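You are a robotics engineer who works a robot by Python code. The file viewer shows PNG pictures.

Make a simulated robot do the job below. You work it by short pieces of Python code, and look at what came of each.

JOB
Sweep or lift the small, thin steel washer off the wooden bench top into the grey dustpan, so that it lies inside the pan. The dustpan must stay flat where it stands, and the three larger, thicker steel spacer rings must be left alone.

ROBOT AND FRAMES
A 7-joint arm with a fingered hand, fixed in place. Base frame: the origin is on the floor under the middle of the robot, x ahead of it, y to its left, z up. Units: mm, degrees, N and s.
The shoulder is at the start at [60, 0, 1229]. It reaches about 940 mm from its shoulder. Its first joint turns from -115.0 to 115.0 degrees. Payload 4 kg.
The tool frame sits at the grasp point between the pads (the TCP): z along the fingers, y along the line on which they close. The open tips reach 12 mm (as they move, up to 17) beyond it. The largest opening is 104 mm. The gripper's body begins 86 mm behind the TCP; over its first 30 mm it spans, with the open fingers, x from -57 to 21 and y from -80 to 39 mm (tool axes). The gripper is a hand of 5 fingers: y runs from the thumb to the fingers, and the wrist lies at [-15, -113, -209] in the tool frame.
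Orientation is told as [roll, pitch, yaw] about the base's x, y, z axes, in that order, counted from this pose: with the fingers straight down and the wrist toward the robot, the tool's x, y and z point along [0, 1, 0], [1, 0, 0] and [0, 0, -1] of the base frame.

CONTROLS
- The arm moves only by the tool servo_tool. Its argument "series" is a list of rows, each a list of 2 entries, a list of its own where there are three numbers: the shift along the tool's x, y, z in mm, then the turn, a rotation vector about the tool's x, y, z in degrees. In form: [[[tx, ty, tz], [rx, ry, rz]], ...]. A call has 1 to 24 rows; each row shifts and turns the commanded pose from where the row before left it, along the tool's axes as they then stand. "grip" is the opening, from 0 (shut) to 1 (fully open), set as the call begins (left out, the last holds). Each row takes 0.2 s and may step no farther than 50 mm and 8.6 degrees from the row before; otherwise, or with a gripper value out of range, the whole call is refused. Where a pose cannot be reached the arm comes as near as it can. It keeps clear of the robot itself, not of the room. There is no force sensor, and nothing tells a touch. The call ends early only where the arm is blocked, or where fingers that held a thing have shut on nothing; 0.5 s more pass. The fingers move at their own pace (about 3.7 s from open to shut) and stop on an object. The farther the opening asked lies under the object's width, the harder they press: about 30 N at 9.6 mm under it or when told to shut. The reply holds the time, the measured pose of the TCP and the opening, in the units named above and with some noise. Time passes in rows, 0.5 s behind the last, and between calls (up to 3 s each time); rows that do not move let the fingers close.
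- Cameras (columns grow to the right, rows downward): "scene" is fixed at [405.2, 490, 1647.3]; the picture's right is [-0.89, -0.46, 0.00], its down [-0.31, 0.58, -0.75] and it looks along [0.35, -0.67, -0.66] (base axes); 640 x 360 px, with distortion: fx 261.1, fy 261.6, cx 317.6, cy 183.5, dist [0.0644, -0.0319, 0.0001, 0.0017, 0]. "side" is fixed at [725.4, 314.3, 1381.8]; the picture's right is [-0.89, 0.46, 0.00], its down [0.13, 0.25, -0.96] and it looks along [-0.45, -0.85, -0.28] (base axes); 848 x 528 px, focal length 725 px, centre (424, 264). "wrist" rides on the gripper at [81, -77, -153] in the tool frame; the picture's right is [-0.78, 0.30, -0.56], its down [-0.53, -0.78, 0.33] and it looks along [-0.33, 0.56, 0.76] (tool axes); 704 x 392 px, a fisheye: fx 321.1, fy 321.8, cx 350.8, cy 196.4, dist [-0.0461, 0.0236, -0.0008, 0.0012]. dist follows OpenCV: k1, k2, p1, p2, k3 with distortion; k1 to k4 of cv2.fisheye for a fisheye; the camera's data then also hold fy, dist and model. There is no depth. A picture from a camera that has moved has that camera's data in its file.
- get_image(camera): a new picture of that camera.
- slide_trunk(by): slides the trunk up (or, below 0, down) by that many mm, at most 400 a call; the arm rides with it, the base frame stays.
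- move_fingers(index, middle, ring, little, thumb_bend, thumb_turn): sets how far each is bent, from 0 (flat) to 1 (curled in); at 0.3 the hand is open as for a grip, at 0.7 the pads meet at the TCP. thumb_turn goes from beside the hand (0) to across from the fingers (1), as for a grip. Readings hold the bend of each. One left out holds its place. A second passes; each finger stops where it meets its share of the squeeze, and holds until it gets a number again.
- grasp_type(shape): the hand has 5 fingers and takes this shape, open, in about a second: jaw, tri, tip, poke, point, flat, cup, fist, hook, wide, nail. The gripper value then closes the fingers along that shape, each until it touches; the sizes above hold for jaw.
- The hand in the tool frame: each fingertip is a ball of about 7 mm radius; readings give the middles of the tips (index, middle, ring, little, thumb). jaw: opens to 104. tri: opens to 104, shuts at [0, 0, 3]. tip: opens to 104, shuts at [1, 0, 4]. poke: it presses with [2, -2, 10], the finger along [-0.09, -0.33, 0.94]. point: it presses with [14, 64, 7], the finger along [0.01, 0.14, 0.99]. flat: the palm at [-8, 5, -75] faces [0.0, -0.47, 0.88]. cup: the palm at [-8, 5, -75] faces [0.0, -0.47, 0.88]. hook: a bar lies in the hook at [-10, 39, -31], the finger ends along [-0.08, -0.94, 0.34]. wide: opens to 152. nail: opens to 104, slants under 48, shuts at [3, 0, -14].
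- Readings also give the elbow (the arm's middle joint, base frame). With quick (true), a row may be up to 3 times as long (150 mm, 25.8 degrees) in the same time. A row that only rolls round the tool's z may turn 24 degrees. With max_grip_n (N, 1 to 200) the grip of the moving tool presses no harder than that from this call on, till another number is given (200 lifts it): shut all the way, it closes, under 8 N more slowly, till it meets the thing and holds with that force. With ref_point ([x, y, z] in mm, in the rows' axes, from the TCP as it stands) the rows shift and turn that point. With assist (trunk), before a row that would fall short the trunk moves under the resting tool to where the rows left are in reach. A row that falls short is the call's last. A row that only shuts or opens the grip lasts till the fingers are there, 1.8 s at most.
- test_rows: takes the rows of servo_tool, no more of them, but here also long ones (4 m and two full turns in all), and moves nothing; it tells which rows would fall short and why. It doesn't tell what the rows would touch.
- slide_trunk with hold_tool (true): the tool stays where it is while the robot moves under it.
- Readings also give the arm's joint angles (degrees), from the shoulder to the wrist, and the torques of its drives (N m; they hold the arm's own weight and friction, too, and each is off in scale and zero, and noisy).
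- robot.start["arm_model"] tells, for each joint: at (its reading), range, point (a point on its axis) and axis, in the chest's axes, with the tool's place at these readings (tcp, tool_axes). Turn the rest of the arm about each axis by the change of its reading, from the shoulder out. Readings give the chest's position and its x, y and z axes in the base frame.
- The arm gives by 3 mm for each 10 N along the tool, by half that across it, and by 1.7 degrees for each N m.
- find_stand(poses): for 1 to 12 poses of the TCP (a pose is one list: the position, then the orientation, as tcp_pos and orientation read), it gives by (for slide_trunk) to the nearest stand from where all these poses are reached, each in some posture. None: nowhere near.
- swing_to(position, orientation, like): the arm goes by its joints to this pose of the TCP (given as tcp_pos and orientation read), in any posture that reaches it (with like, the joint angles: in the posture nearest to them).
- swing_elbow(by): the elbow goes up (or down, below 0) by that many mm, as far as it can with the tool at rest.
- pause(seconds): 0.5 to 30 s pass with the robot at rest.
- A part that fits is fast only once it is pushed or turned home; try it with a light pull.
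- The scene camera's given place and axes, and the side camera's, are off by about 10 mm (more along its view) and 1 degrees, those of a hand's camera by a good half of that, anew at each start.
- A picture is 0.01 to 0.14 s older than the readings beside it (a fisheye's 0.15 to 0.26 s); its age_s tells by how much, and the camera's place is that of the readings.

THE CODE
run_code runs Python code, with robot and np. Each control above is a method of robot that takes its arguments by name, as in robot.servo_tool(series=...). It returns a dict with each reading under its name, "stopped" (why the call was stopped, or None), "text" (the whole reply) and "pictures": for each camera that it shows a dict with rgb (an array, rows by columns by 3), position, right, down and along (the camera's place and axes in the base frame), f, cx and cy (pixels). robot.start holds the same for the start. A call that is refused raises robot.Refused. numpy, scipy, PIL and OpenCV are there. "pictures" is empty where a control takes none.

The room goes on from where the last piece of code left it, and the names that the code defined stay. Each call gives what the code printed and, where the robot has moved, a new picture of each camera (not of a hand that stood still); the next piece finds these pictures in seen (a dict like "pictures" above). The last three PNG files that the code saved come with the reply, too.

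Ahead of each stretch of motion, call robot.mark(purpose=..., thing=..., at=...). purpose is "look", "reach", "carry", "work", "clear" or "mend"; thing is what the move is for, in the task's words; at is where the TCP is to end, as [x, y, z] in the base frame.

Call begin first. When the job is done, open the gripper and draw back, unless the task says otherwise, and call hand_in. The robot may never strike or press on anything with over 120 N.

Request:
begin()

```text
The code runs in /workdir/runs/start0.
time_s: 0.0
tcp_pos: [670.7, -151.1, 1203.6]
orientation: [0.0, 0.1, 0.1]
grip_width: 103.7
shape: jaw
bend: [0.3, 0.3, 0.3, 0.3, 0.3, 0.97]
fingertips: [[5.8, 58.1, 2.6], [-11.3, 59.4, 3.6], [-27.7, 58.3, 0.0], [-42.8, 57.2, -18.8], [0.4, -59.2, 2.0]]
joint angles: [15.9, 32.7, -3.8, 75.6, 21.6, 38.0, -31.6]
joint torques: [-0.22, -25.22, 1.25, -5.11, 0.56, -1.18, 0.1]
elbow: [241.6, -53.9, 1520.9]
trunk travel left (down, up): [-809.0, 181.0]
chest position: [2.2, -0.7, 1228.7]
chest axes: [[1.0, 0.0, -0.0017], [0.0, 1.0, -0.0001], [0.0017, 0.0001, 1.0]]
at 0 s; pictures: scene, wrist, side
```

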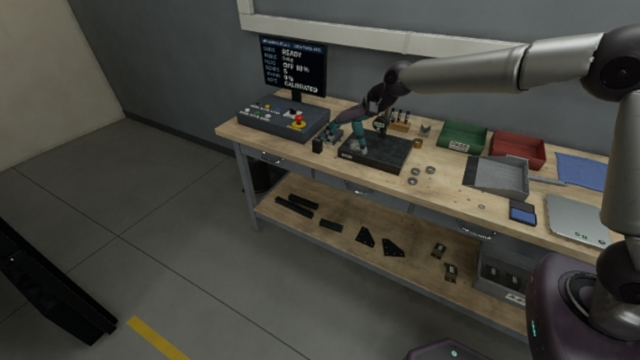

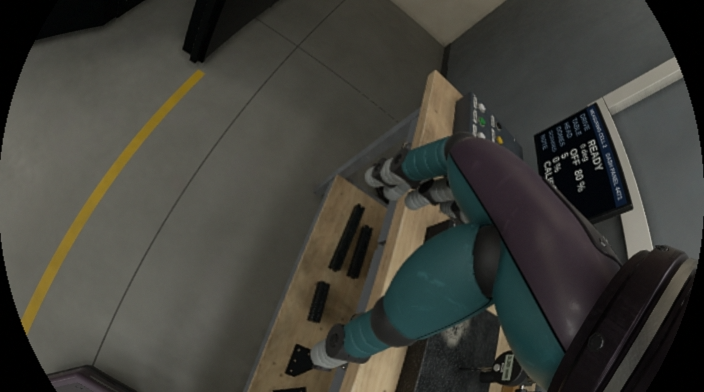

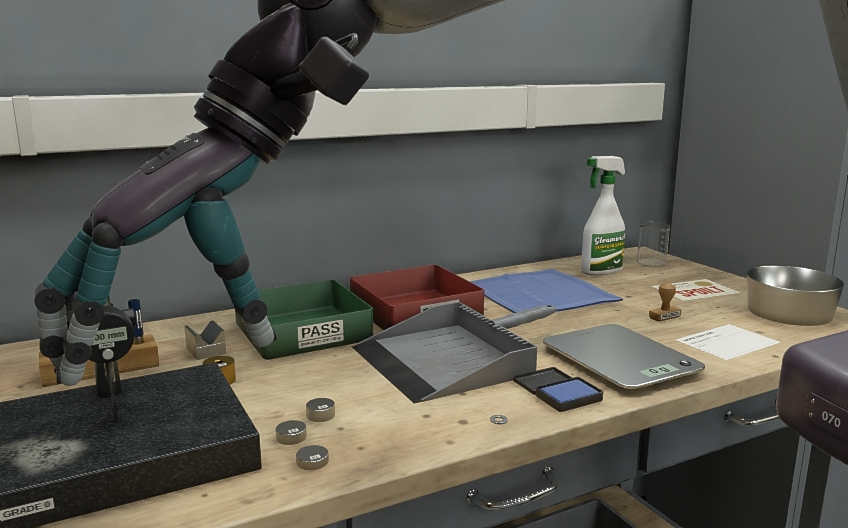

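```python
import cv2
from PIL import Image
print(robot.start.keys())
P=robot.start['pictures']
for k,v in P.items():
    print(k,{a:(b if a!='rgb' else b.shape) for a,b in v.items()})
print(robot.start['arm_model'])
def crop(img,x0,y0,x1,y1,s,name):
    c=cv2.resize(img[y0:y1,x0:x1],None,fx=s,fy=s,interpolation=cv2.INTER_CUBIC)
    Image.fromarray(c).save(name)
crop(P['side']['rgb'],260,260,640,490,4,'a.png')
crop(P['scene']['rgb'],390,130,570,250,8,'b.png')
```

```text
dict_keys(['stopped', 'text', 'time_s', 'tcp_pos', 'orientation', 'grip_width', 'shape', 'bend', 'fingertips', 'joint angles', 'joint torques', 'elbow', 'trunk travel left (down, up)', 'chest position', 'chest axes', 'pictures', 'arm_model'])
scene {'position': array([ 405.2,  490. , 1647.3]), 'right': array([-0.8857, -0.4643,  0.    ]), 'down': array([-0.3054,  0.5826, -0.7532]), 'along': array([ 0.3497, -0.6671, -0.6578]), 'f': 261.1, 'cx': 317.6, 'cy': 183.5, 'fy': 261.6, 'dist': array([ 0.0644, -0.0319,  0.0001,  0.0017,  0.    ]), 'model': 'radial', 'age_s': 0.023, 'rgb': (360, 640, 3)}
wrist {'position': array([ 592.5,  -68.6, 1355.4]), 'right': array([ 0.2975, -0.7765,  0.5554]), 'down': array([-0.7766, -0.5352, -0.3322]), 'along': array([ 0.5553, -0.3325, -0.7624]), 'f': 321.1, 'cx': 350.8, 'cy': 196.4, 'fy': 321.8, 'dist': array([-0.0461,  0.0236, -0.0008,  0.0012]), 'model': 'fisheye', 'age_s': 0.224, 'rgb': (392, 704, 3)}
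side {'position': array([ 725.4,  314.3, 1381.8]), 'right': array([-0.8854,  0.4649,  0.    ]), 'down': array([ 0.1305,  0.2485, -0.9598]), 'along': array([-0.4462, -0.8498, -0.2806]), 'f': 725.3, 'cx': 424.0, 'cy': 264.0, 'age_s': 0.044, 'rgb': (528, 848, 3)}
{'at': [15.95, 32.68, -3.84, 75.61, 21.6, 38.02, -31.61], 'range': [[-112.0, 112.0], [-18.0, 155.0], [-147.0, 147.0], [2.0, 152.0], [-164.0, 164.0], [-115.0, 115.0], [-172.0, 172.0]], 'point': [[58.1, -0.1, -99.8], [57.9, -0.1, 0.2], [112.3, -15.7, 88.7], [239.1, -52.1, 295.1], [339.2, -88.2, 260.2], [552.0, -165.0, 186.2], [594.3, -165.0, 130.4]], 'axis': [[0.0017, 0.0001, -1.0], [0.2748, 0.9615, 0.0006], [0.5177, -0.1484, 0.8426], [0.3284, 0.9439, -0.0355], [0.8939, -0.3227, -0.3113], [0.4177, 0.8517, 0.3166], [0.6038, 0.0002, -0.7971]], 'slides': [False, False, False, False, False, False, False], 'tcp': [666.0, -150.0, -22.8], 'tool_axes': [[-0.0001, 1.0, 0.0001], [1.0, 0.0001, 0.0025], [0.0025, 0.0001, -1.0]]}
at 0 s; pictures: a.png, b.png
```

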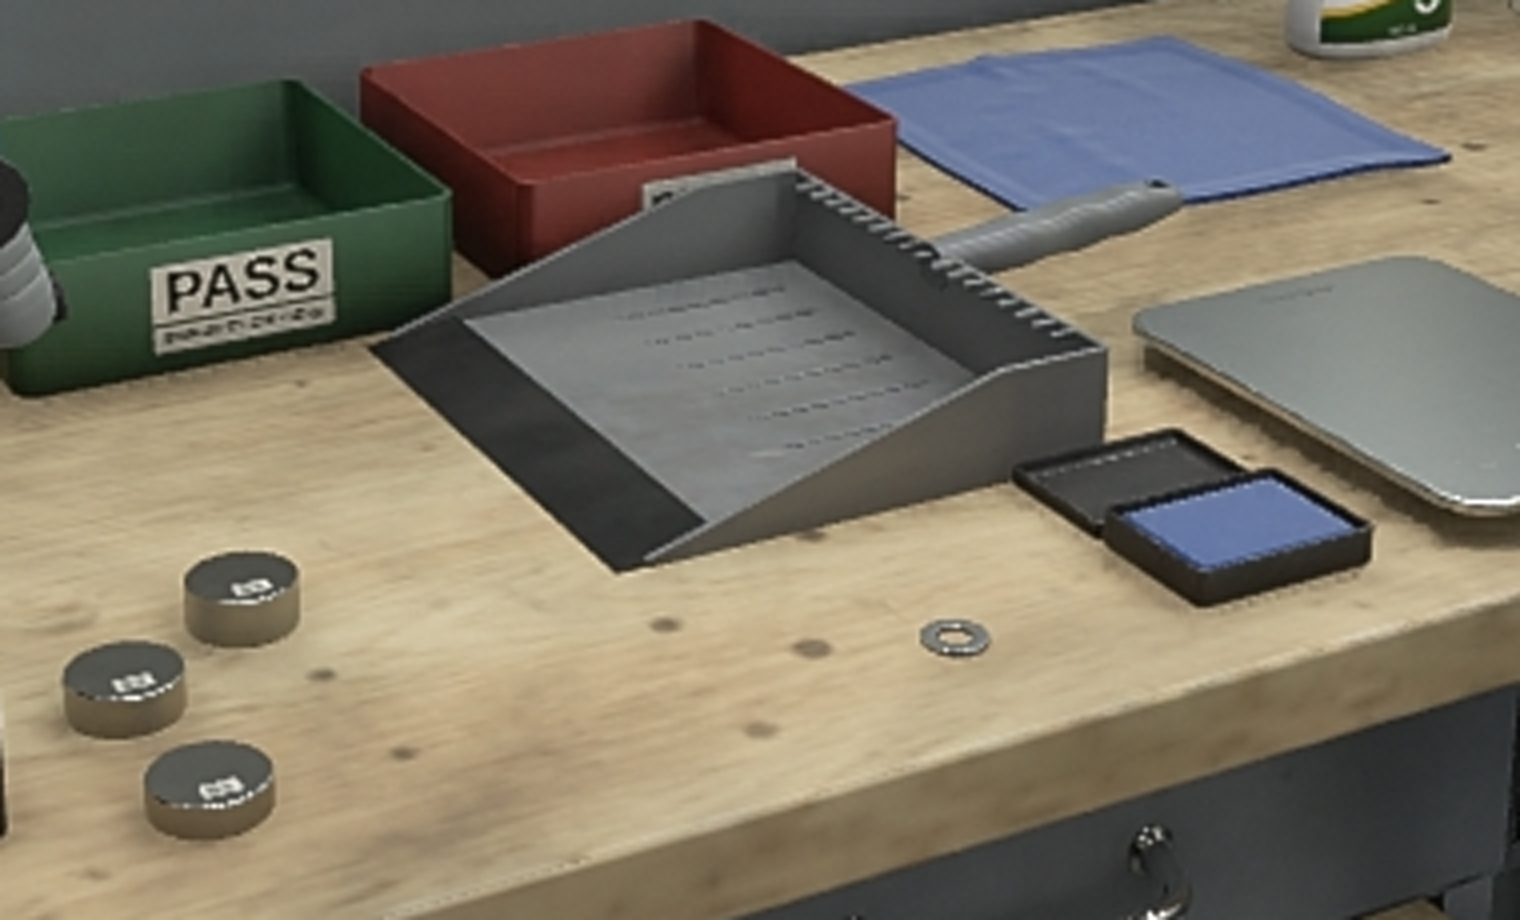

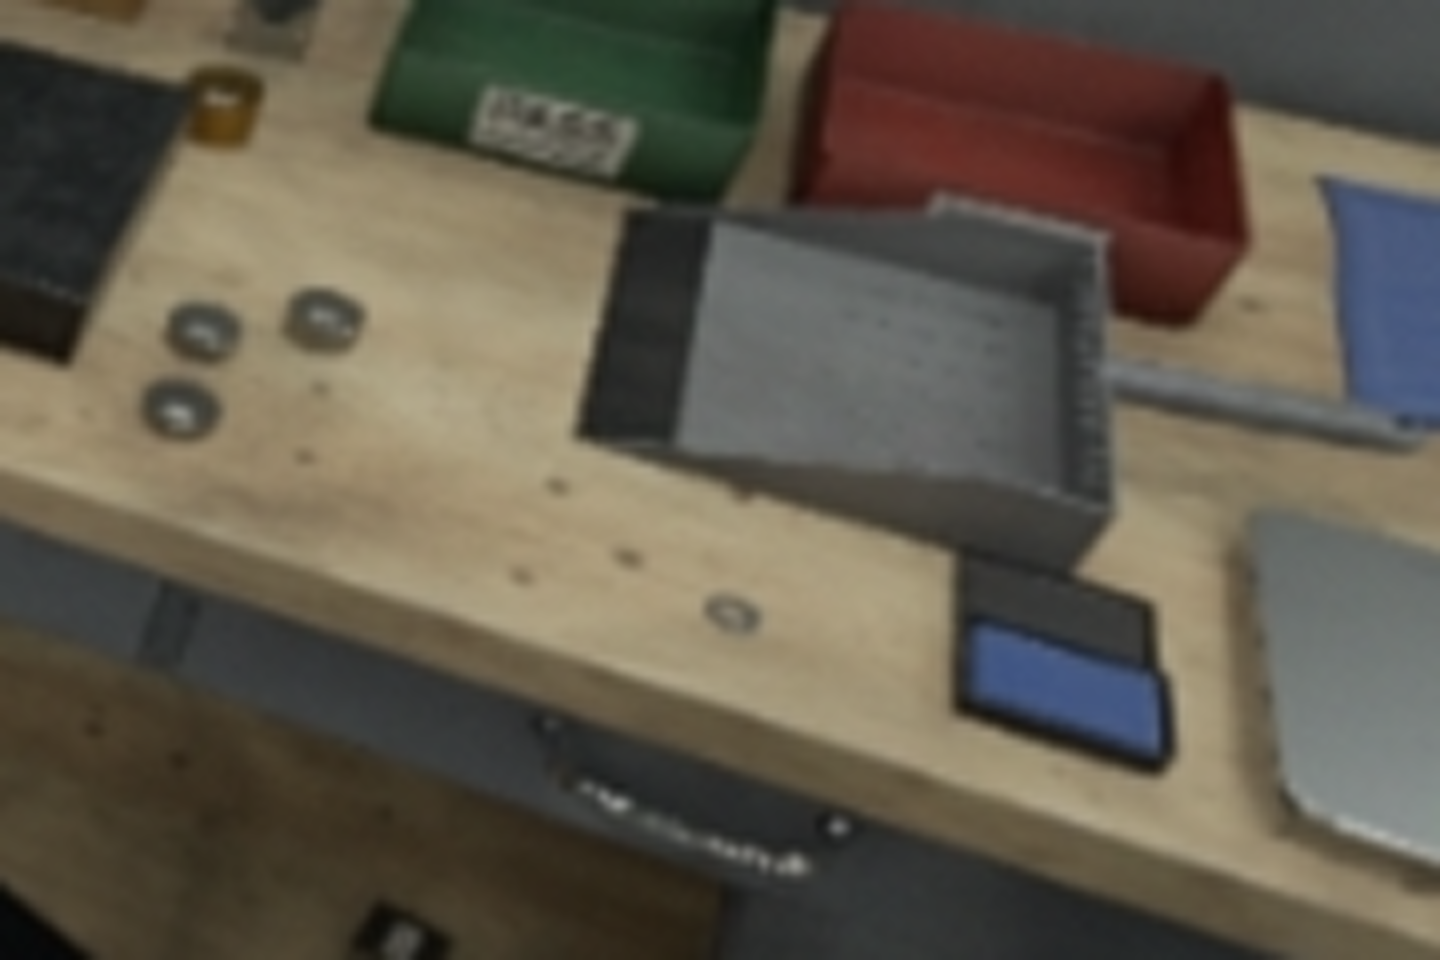

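```python
from scipy.spatial.transform import Rotation as Rot
def camR(c): 
    M=np.array([c['right'],c['down'],c['along']],float).T
    u,s,vt=np.linalg.svd(M); return u@vt
def Kmat(c): return np.array([[c['f'],0,c['cx']],[0,c.get('fy',c['f']),c['cy']],[0,0,1.]])
def norm_pt(c,uv):
    p=np.array(uv,float).reshape(-1,1,2)
    if c.get('model')=='fisheye': q=cv2.fisheye.undistortPoints(p,Kmat(c),np.array(c['dist'],float))
    elif 'dist' in c: q=cv2.undistortPoints(p,Kmat(c),np.array(c['dist'],float))
    else: q=cv2.undistortPoints(p,Kmat(c),None)
    return q.reshape(-1,2)
def ray(c,uv):
    q=norm_pt(c,uv)[0]; d=camR(c)@np.array([q[0],q[1],1]); return np.array(c['position'],float),d/np.linalg.norm(d)
def proj(c,X):
    X=np.array(X,float).reshape(-1,3); Y=(X-c['position'])@camR(c)
    if c.get('model')=='fisheye':
        p,_=cv2.fisheye.projectPoints(Y.reshape(-1,1,3),np.zeros(3),np.zeros(3),Kmat(c),np.array(c['dist'],float))
    else:
        p,_=cv2.projectPoints(Y,np.zeros(3),np.zeros(3),Kmat(c),np.array(c.get('dist',np.zeros(5)),float))
    return p.reshape(-1,2)
def tri(rays):
    A=np.zeros((3,3));b=np.zeros(3)
    for o,d in rays:
        M=np.eye(3)-np.outer(d,d);A+=M;b+=M@o
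    X=np.linalg.solve(A,b)
    return X,[round(float(np.linalg.norm(np.cross(X-o,d))),1) for o,d in rays]
def onz(c,uv,z):
    o,d=ray(c,uv); return o+d*(z-o[2])/d[2]
sa=lambda x,y:(260+(x+.5)/4-.5,260+(y+.5)/4-.5)
sb=lambda x,y:(390+(x+.5)/8-.5,130+(y+.5)/8-.5)
pts={'washer':((955,636),(733,613)),'knot1':((812,649),(627,557)),'knot2':((665,625),(557,486)),'knot3':((761,730),(521,575)),'knot4':((321,675),(320,388)),'knot5':((403,752),(306,457)),
'lipnear':((617,573),(575,436)),'lipfar':((369,348),(627,211)),'backtopnear':((1106,348),(1108,508)),'backtopfar':((797,170),(1104,235)),'floorfar':((795,262),(1058,303)),
'ring1':((242,575),(325,314)),'ring2':((124,668),(203,326)),'ring3':((209,769),(181,404)),'ink':((1203,606),(955,712)),'green':((20,396),(372,126))}
for k,(a,b) in pts.items():
    X,e=tri([ray(P['side'],sa(*a)),ray(P['scene'],sb(*b))]); print(k,X.round(1),e)
def avgimg(cam,n=8):
    L=[robot.get_image(camera=cam)['pictures'][cam] for i in range(n)]
    c=dict(L[-1]); c['rgb']=np.mean([l['rgb'].astype(float) for l in L],0).round().astype(np.uint8)
    for k in ['position','right','down','along']: c[k]=np.mean([l[k] for l in L],0)
    return c
r=robot.get_image(camera='side'); print(r.keys(), r['text'])
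```

```text
washer [ 162.1 -513.9  844.7] [0.5, 0.5]
knot1 [ 212.3 -536.6  841.6] [0.2, 0.2]
knot2 [ 250.3 -584.4  838.5] [0.0, 0.0]
knot3 [ 260.1 -492.9  843.2] [1.0, 1.0]
knot4 [ 381.  -616.1  835.4] [0.5, 0.5]
knot5 [ 376.9 -545.7  838. ] [0.2, 0.2]
lipnear [ 245.6 -635.6  837. ] [0.7, 0.7]
lipfar [ 238.5 -912.6  827.8] [2.6, 2.6]
backtopnear [  17.1 -619.7  895.4] [0.5, 0.5]
backtopfar [-6.000e-01 -9.130e+02  8.832e+02] [0.4, 0.4]
floorfar [ 8.000e-01 -9.110e+02  8.328e+02] [0.1, 0.1]
ring1 [ 392.4 -666.   855.3] [1.6, 1.6]
ring2 [ 454.3 -622.6  852.8] [0.8, 0.8]
ring3 [ 449.4 -543.7  851.6] [0.4, 0.4]
ink [  64.9 -487.6  846. ] [0.3, 0.3]
green [ 402.2 -950.4  822.7] [0.9, 0.9]
dict_keys(['stopped', 'text', 'taken', 'pictures']) taken
at 0 s; pictures: none, as the robot has not moved
```

```python
A0={k:avgimg(k,10) for k in ['side','scene','wrist']}
R0=np.array([[0,1,0],[1,0,0],[0,0,-1.]]).T
def toolR(o): return Rot.from_euler('xyz',o,degrees=True).as_matrix()@R0
def tips(r): return np.array(r['tcp_pos'])+np.array(r['fingertips'])@toolR(r['orientation']).T
def view(c,box,s,name,marks=None,gain=1.0,grid=None):
    x0,y0,x1,y1=box
    im=cv2.resize(np.clip(c['rgb'][y0:y1,x0:x1]*float(gain),0,255).astype(np.uint8),None,fx=s,fy=s,interpolation=cv2.INTER_CUBIC)
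    if marks is not None:
        for u,v in marks:
            cv2.drawMarker(im,(int(round((u-x0+.5)*s-.5)),int(round((v-y0+.5)*s-.5))),(255,0,0),cv2.MARKER_CROSS,12,1)
    Image.fromarray(im).save(name)
S0=robot.start
T=tips(S0)
view(A0['side'],(10,220,310,400),5,'a.png',proj(A0['side'],T),1.3)
view(A0['scene'],(310,90,400,170),12,'b.png',proj(A0['scene'],T),1.6)
view(A0['wrist'],(280,130,500,392),4,'c.png',proj(A0['wrist'],T),1.4)
for k in A0: print(k,proj(A0[k],T).round(1))
print(A0['wrist']['position'],P['wrist']['position'])
```

```text
side [[ 66.7 362.8]
 [ 63.3 354.7]
 [ 63.3 340.2]
 [ 60.1 305.5]
 [255.5 326. ]]
scene [[320.2 141.6]
 [322.3 139.3]
 [324.9 136. ]
 [327.4 128.8]
 [355.5 150.2]]
wrist [[371.6 176.6]
 [389.4 189.2]
 [408.8 201.1]
 [441.5 205. ]
 [320.8 348.3]]
[ 592.5  -68.6 1355.4] [ 592.5  -68.6 1355.4]
at 0 s; pictures: a.png, b.png, c.png
```

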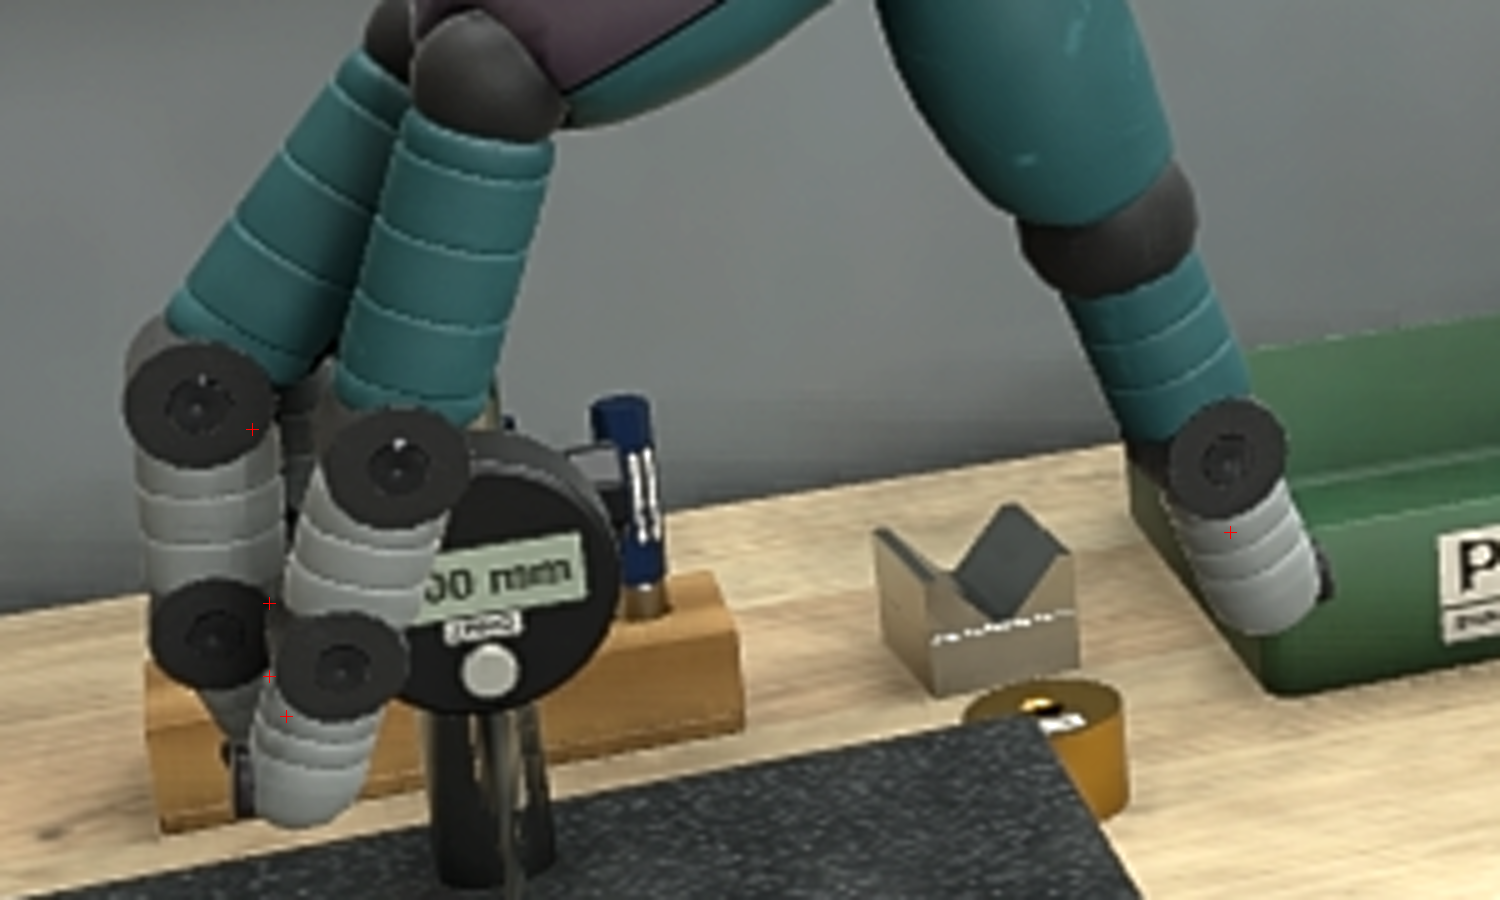

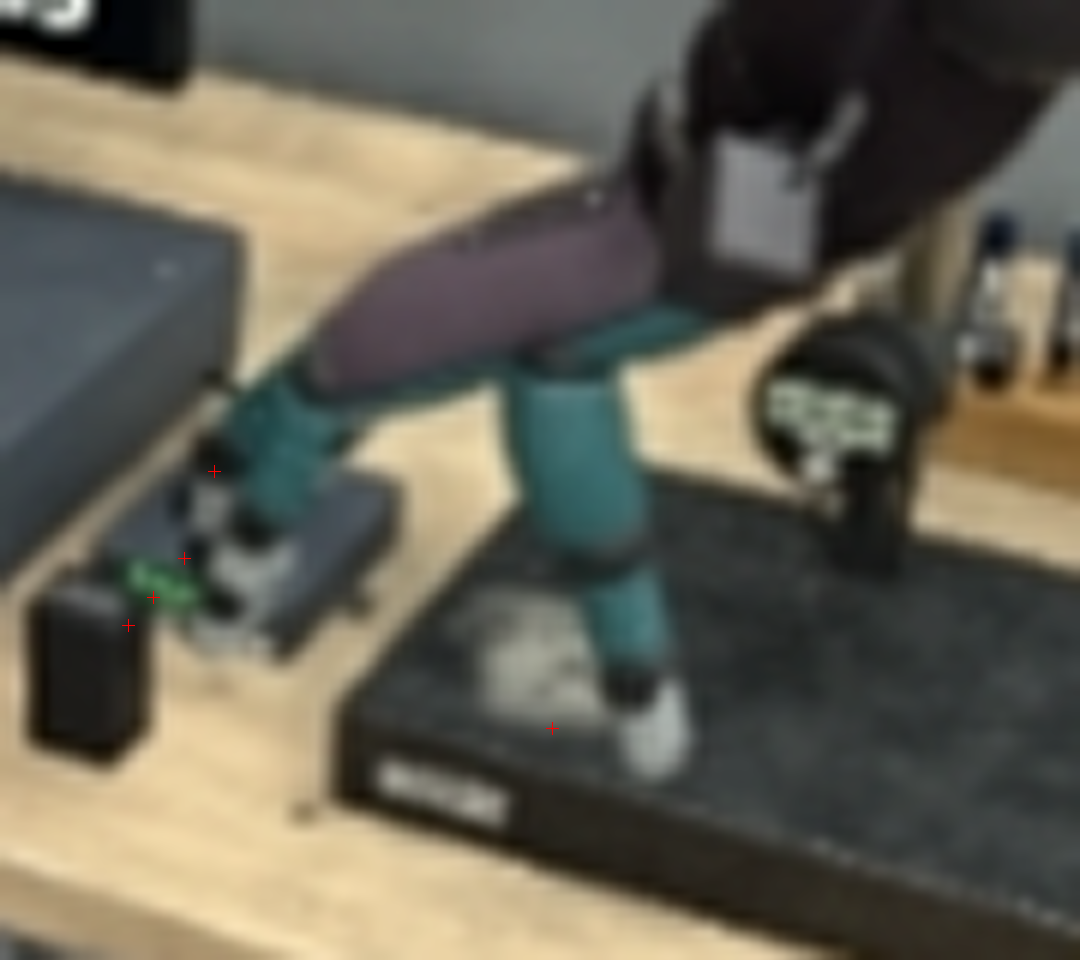

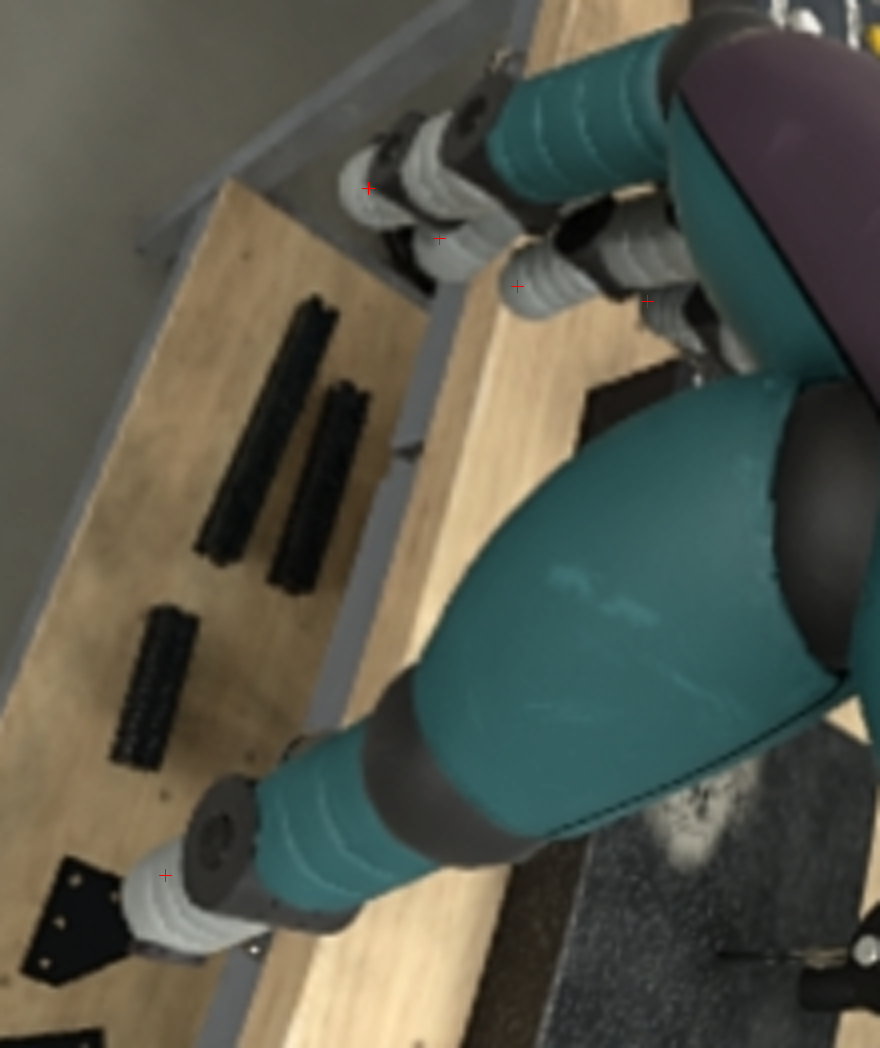

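```python
from scipy.optimize import least_squares
def un(box,s,x,y): return (box[0]+(x+.5)/s-.5,box[1]+(y+.5)/s-.5)
def adj(c,p):
    c=dict(c); R=camR(c); c['position']=np.array(c['position'])+R@p[:3]
    R=R@Rot.from_rotvec(np.radians(p[3:6])).as_matrix(); c['right'],c['down'],c['along']=R.T; return c
CI={'side':0,'scene':1,'wrist':2}
# obs: (camname, cam, point name or xyz, uv, sigma)
obs=[]
for k,(a,b) in pts.items():
    obs+= [('side',P['side'],k,sa(*a),0.7),('scene',P['scene'],k,sb(*b),0.5)]
flat={k:0 for k in ['knot1','knot2','knot3','knot4','knot5','lipnear','lipfar','ink','green']}; flat['washer']=2
obs+=[('side',P['side'],T[0],un((10,220),5,303,778),2),('side',P['side'],T[4],un((10,220),5,1262,585),2),
('scene',P['scene'],T[0],un((310,90),12,225,628),1),('scene',P['scene'],T[4],un((310,90),12,655,745),1)]
for i,uv in [(0,(378,190)),(1,(450,243)),(2,(535,283)),(4,(172,900))]:
    obs.append(('wrist',P['wrist'],T[i],un((280,130),4,*uv),2))
def BA(obs,flat,verbose=True):
    names=sorted({o[2] for o in obs if isinstance(o[2],str)})
    X0=[]
    for n in names:
        rr=[ray(o[1],o[3]) for o in obs if isinstance(o[2],str) and o[2]==n]
        X0.append(tri(rr)[0])
    def res(v):
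        r=[]
        X=dict(zip(names,v[19:].reshape(-1,3)))
        for cn,c,pt,uv,s in obs:
            i=CI[cn]; r+=list((proj(adj(c,v[6*i:6*i+6]),X[pt] if isinstance(pt,str) else pt)[0]-uv)/s)
        for k,h in flat.items():
            if k in X: r.append((X[k][2]-v[18]-h)/0.5)
        r+=list(v[:18]/np.array([7,7,12,.7,.7,.7]*2+[4,4,6,.4,.4,.4]))
        return np.array(r)
    s=least_squares(res,np.r_[np.zeros(18),840,np.ravel(X0)])
    C=np.sqrt(np.diag(np.linalg.inv(s.jac.T@s.jac)))
    X=dict(zip(names,s.x[19:].reshape(-1,3)))
    if verbose:
        print('cams',s.x[:18].reshape(3,6).round(2),'bench',s.x[18].round(1),C[18].round(1),'cost',s.cost)
        for i,n in enumerate(names): print(n,X[n].round(1),C[19+3*i:22+3*i].round(1))
        for i,o in enumerate(obs):
            e=s.fun[2*i:2*i+2]
            if np.abs(e).max()>1.5: print('res',o[0],o[2],(e*o[4]).round(1))
    return s.x[:18].reshape(3,6),s.x[18],X
cal,zb,X=BA(obs,flat)
view(A0['side'],(470,400,530,440),20,'a.png')
view(A0['side'],(0,0,848,528),2,'b.png')
view(A0['scene'],(200,0,640,360),4,'c.png',gain=1.4)
```

```text
cams [[-2.22 -3.62  0.86  0.34 -0.1   0.2 ]
 [-6.44 -1.92 13.25  0.28 -1.15 -0.37]
 [-1.24 -0.52  5.71 -0.   -0.06  0.05]] bench 903.8 8.8 cost 8.56391286320915
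backtopfar [  82.  -783.9  949.1] [12.1 24.8 10.8]
backtopnear [  89.  -534.1  952.3] [10.8 17.5  9.5]
floorfar [  84.2 -780.8  905. ] [12.2 25.2 11.8]
green [ 444.9 -800.3  903.8] [ 5.6 20.8  8.8]
ink [ 128.7 -419.3  903.9] [ 9.4 13.9  8.8]
knot1 [ 265.6 -457.8  903.8] [ 7.1 14.   8.8]
knot2 [ 301.8 -497.   903.8] [ 6.6 14.6  8.8]
knot3 [ 307.9 -419.   903.8] [ 6.4 13.2  8.8]
knot4 [ 420.6 -520.4  903.8] [ 4.9 14.9  8.8]
knot5 [ 415.8 -460.7  903.8] [ 4.8 13.8  8.8]
lipfar [ 297.8 -777.9  903.8] [ 7.4 20.6  8.8]
lipnear [ 298.5 -540.6  903.8] [ 6.7 15.5  8.8]
ring1 [ 431.9 -563.6  923.9] [ 5.  15.9  8.6]
ring2 [ 487.1 -523.4  921.8] [ 4.2 14.8  8.3]
ring3 [ 481.7 -455.9  918.4] [ 4.1 13.1  8. ]
washer [ 219.4 -439.1  905.8] [ 7.9 13.9  8.8]
at 0 s; pictures: a.png, b.png, c.png
```

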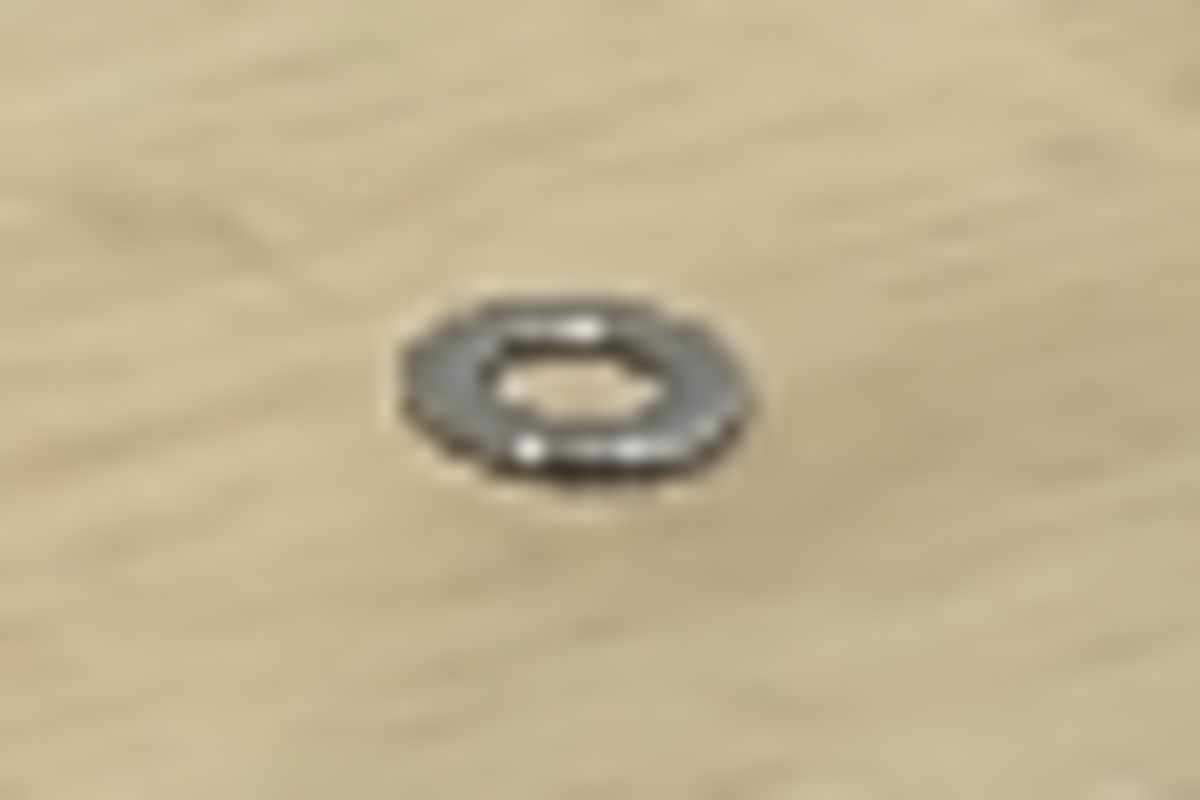

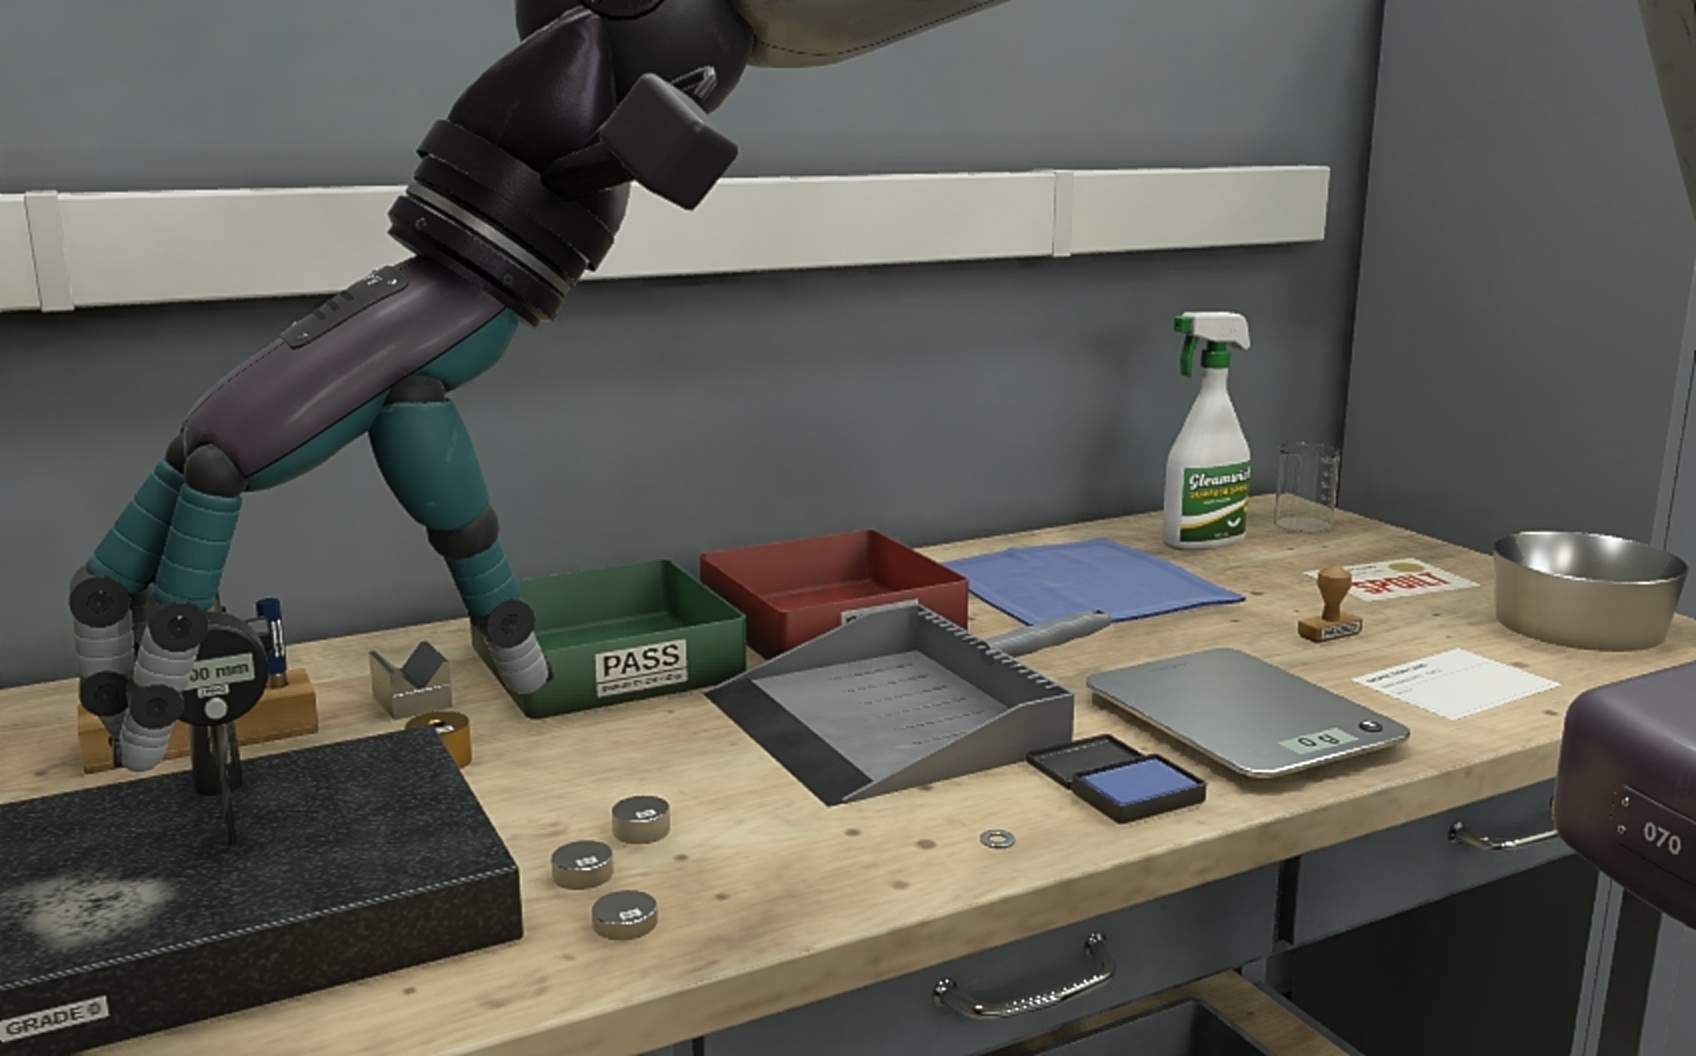

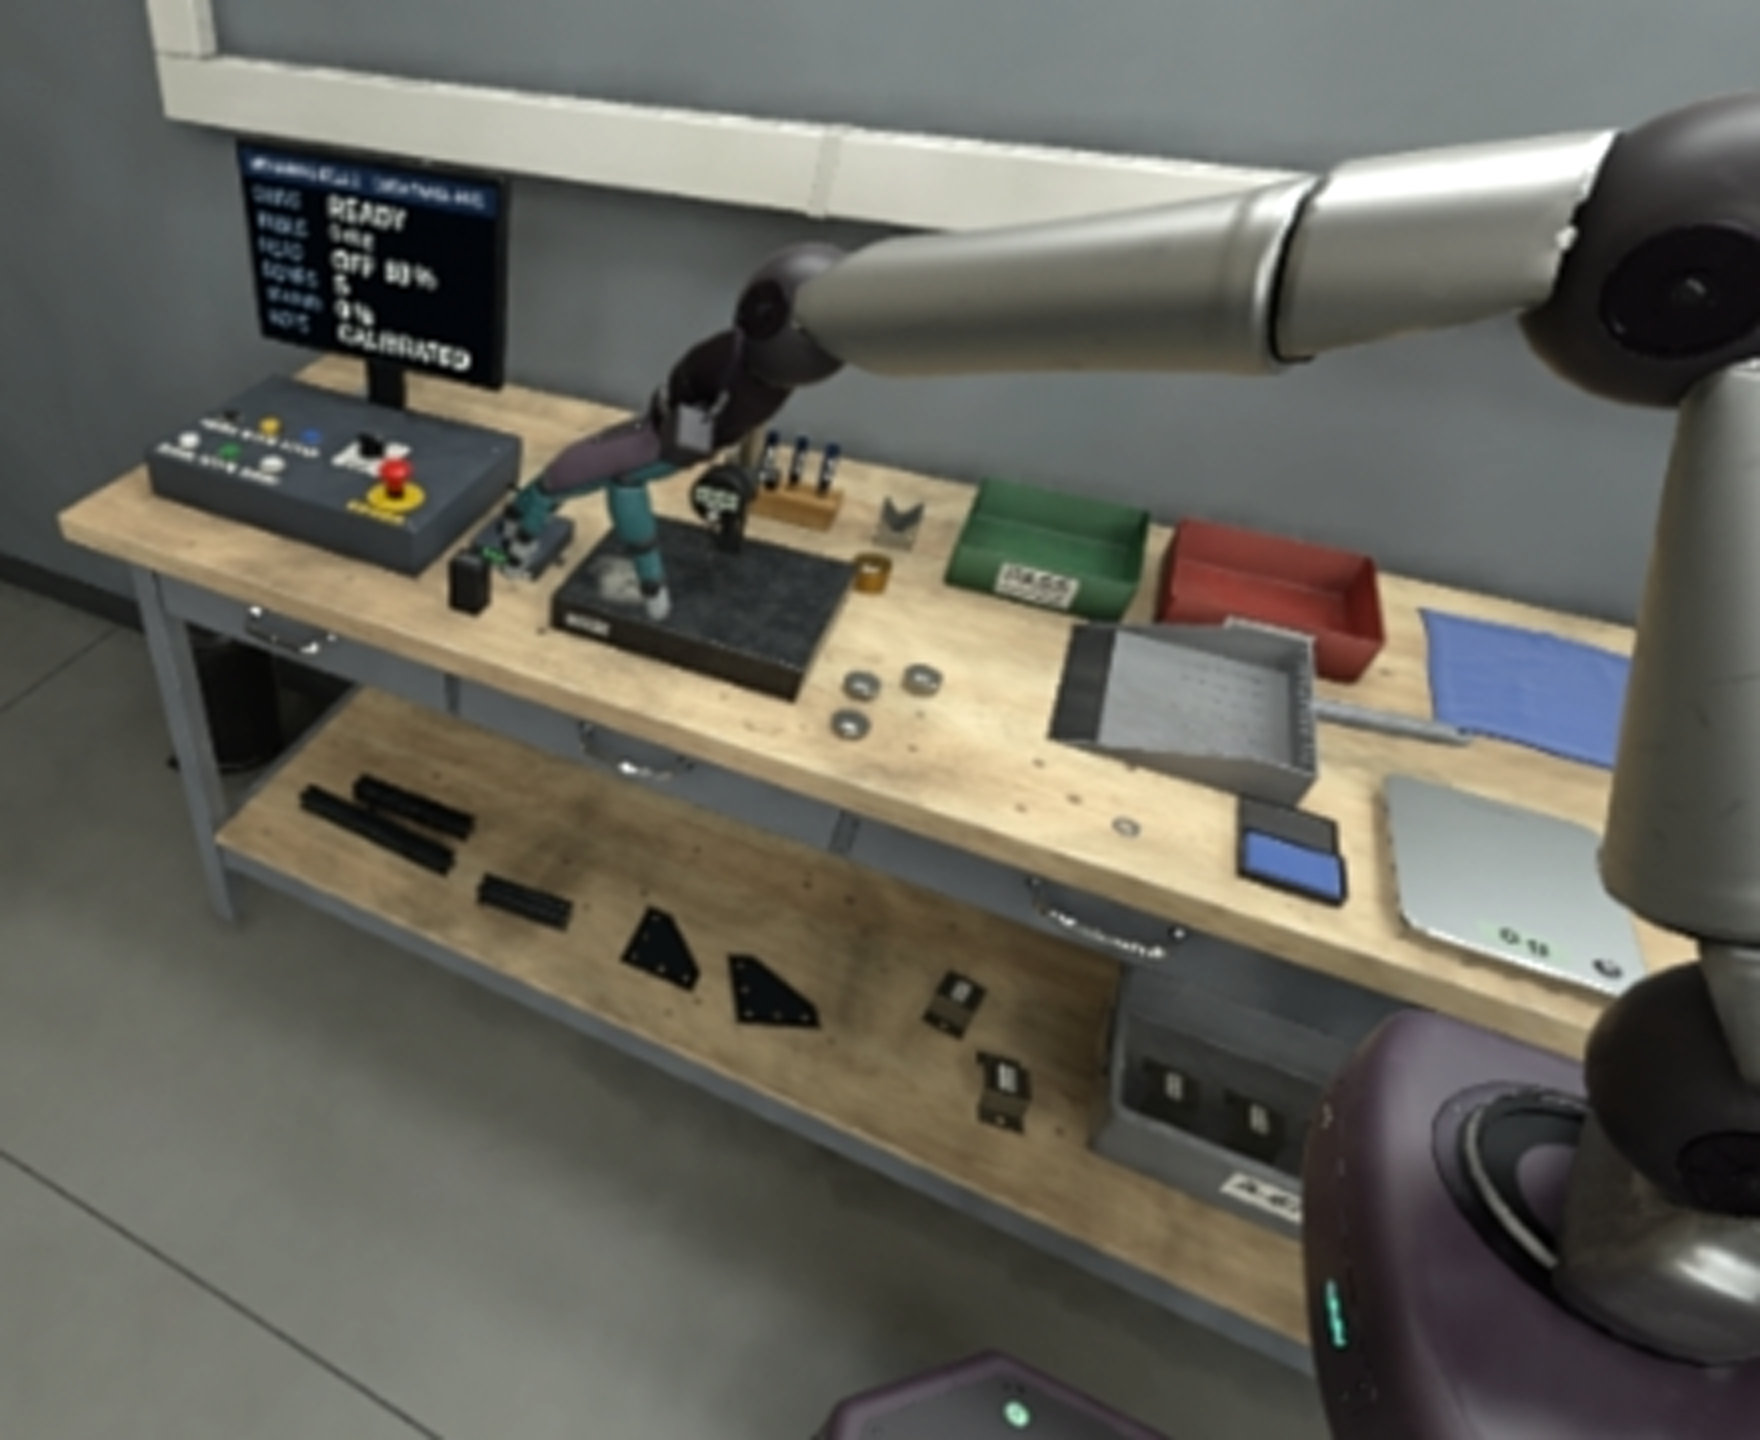

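```python
cmd_p=np.array(S0['tcp_pos'],float); cmd_R=toolR([0,0,0])
def rows_for(poses,p0=None,Rs=None):
    p=cmd_p.copy() if p0 is None else p0; R=cmd_R.copy() if Rs is None else Rs; rows=[]
    for q,Q in poses:
        rows.append([(R.T@(q-p)).round(3).tolist(),np.degrees(Rot.from_matrix(R.T@Q).as_rotvec()).round(3).tolist()]); p,R=q,Q
    return rows
def line(p1,R1,n,p0=None,Rs=None,ease=True):
    p0=cmd_p if p0 is None else p0; Rs=cmd_R if Rs is None else Rs
    rv=Rot.from_matrix(Rs.T@R1).as_rotvec(); out=[]
    for i in range(1,n+1):
        t=i/n; s=t*t*(3-2*t) if ease else t
        out.append((p0+(np.array(p1,float)-p0)*s,Rs@Rot.from_rotvec(rv*s).as_matrix()))
    return out
def go(poses,**k):
    global cmd_p,cmd_R
    r=robot.servo_tool(series=rows_for(poses),**k); cmd_p,cmd_R=poses[-1][0].copy(),poses[-1][1].copy(); print(r['text']); return r
Rg=toolR([0,0,-55])
print(robot.test_rows(series=rows_for([(np.array([219,-439,985.]),Rg),(np.array([219,-439,895.]),Rg),(np.array([219,-439,990.]),Rg),(np.array([180,-660,990.]),Rg),(np.array([180,-660,900.]),Rg)]))['text'])
```

```text
every row is in reach
fingertips at the last pose, as now bent (base frame): [[216.0, -703.0, 898.0], [203.0, -713.0, 897.0], [189.0, -723.0, 901.0], [176.0, -730.0, 920.0], [144.0, -610.0, 899.0]]
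at 0 s; pictures: scene, wrist, side
```

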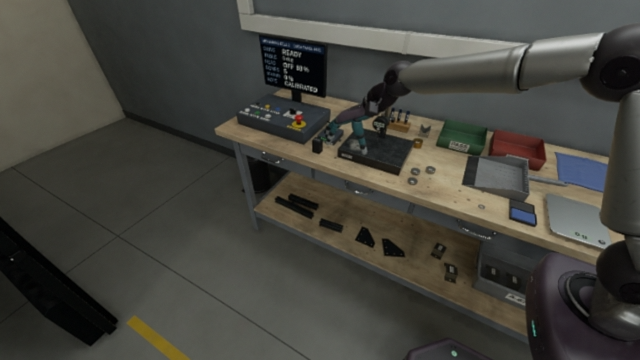

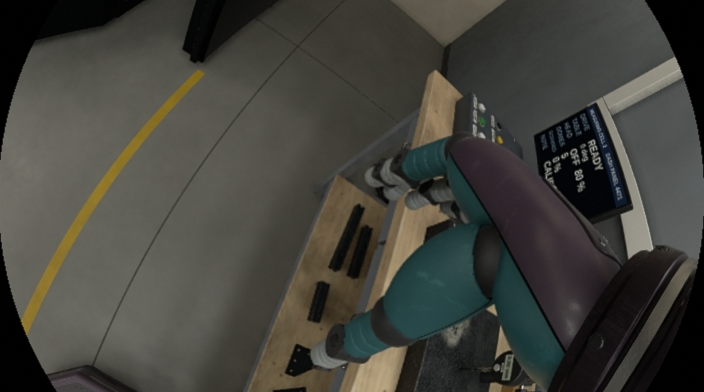

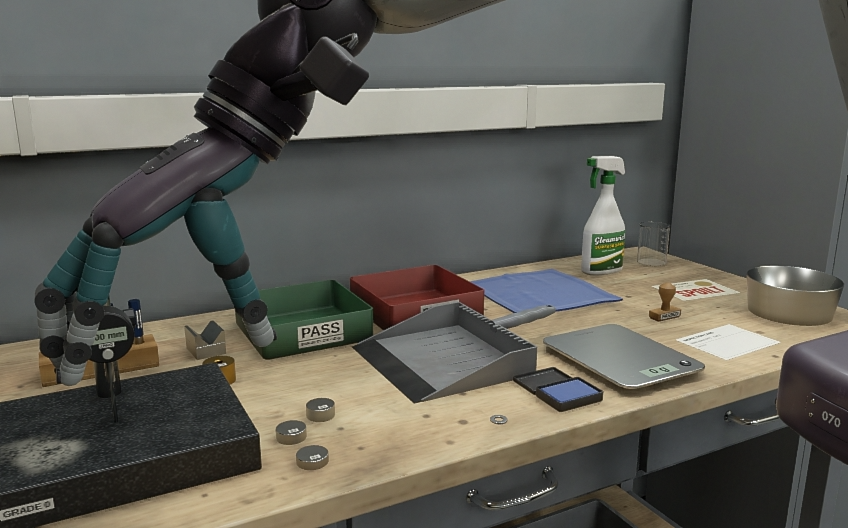

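```python
robot.mark(purpose='reach',thing='small thin steel washer',at=[219,-439,980])
r=robot.grasp_type(shape='nail'); print(r['fingertips'],r['tcp_pos'])
S1=go(line([219,-439,980],Rg,19),grip=34/104)
A1={k:avgimg(k,8) for k in ['side','scene','wrist']}
T1=tips(S1)
for k,box,s,n in [('side',(400,290,600,450),7,'a.png'),('scene',(440,150,530,230),12,'b.png'),('wrist',(0,0,704,392),2.5,'c.png')]:
    view(A1[k],box,s,n,proj(adj(A1[k],cal[CI[k]]),np.vstack([T1[[0,4]],X['washer']])),1.2)
```

```text
[[0.3, 58.2, 2.5], [-9.4, -3.8, -42.2], [-25.4, -7.5, -50.0], [-36.5, -8.5, -54.9], [0.4, -59.2, 2.0]] [670.9, -151.5, 1203.8]
time_s: 6.1
tcp_pos: [217.1, -437.7, 981.2]
orientation: [-0.1, 0.1, -54.8]
grip_width: 33.7
shape: nail
bend: [0.69, 0.93, 0.95, 0.96, 0.5, 1.0]
fingertips: [[2.5, 24.6, -14.7], [-8.8, -4.4, -46.5], [-25.4, -7.4, -54.4], [-35.5, -8.0, -61.5], [0.9, -25.6, -14.9]]
joint angles: [108.4, 44.4, 37.1, 117.4, 36.0, -10.5, -70.0]
joint torques: [-0.21, -21.79, 4.53, -1.98, -0.17, -0.69, 0.05]
elbow: [-15.8, -234.4, 1478.1]
joints allow a turn about the tool's z of: [260.0, -200.0]
trunk travel left (down, up): [-809.0, 181.0]
chest position: [0.8, -1.9, 1228.3]
chest axes: [[1.0, 0.0, 0.0], [0.0, 1.0, 0.0009], [0.0, -0.0009, 1.0]]
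at 6 s; pictures: scene, wrist, side, a.png, b.png, c.png
```

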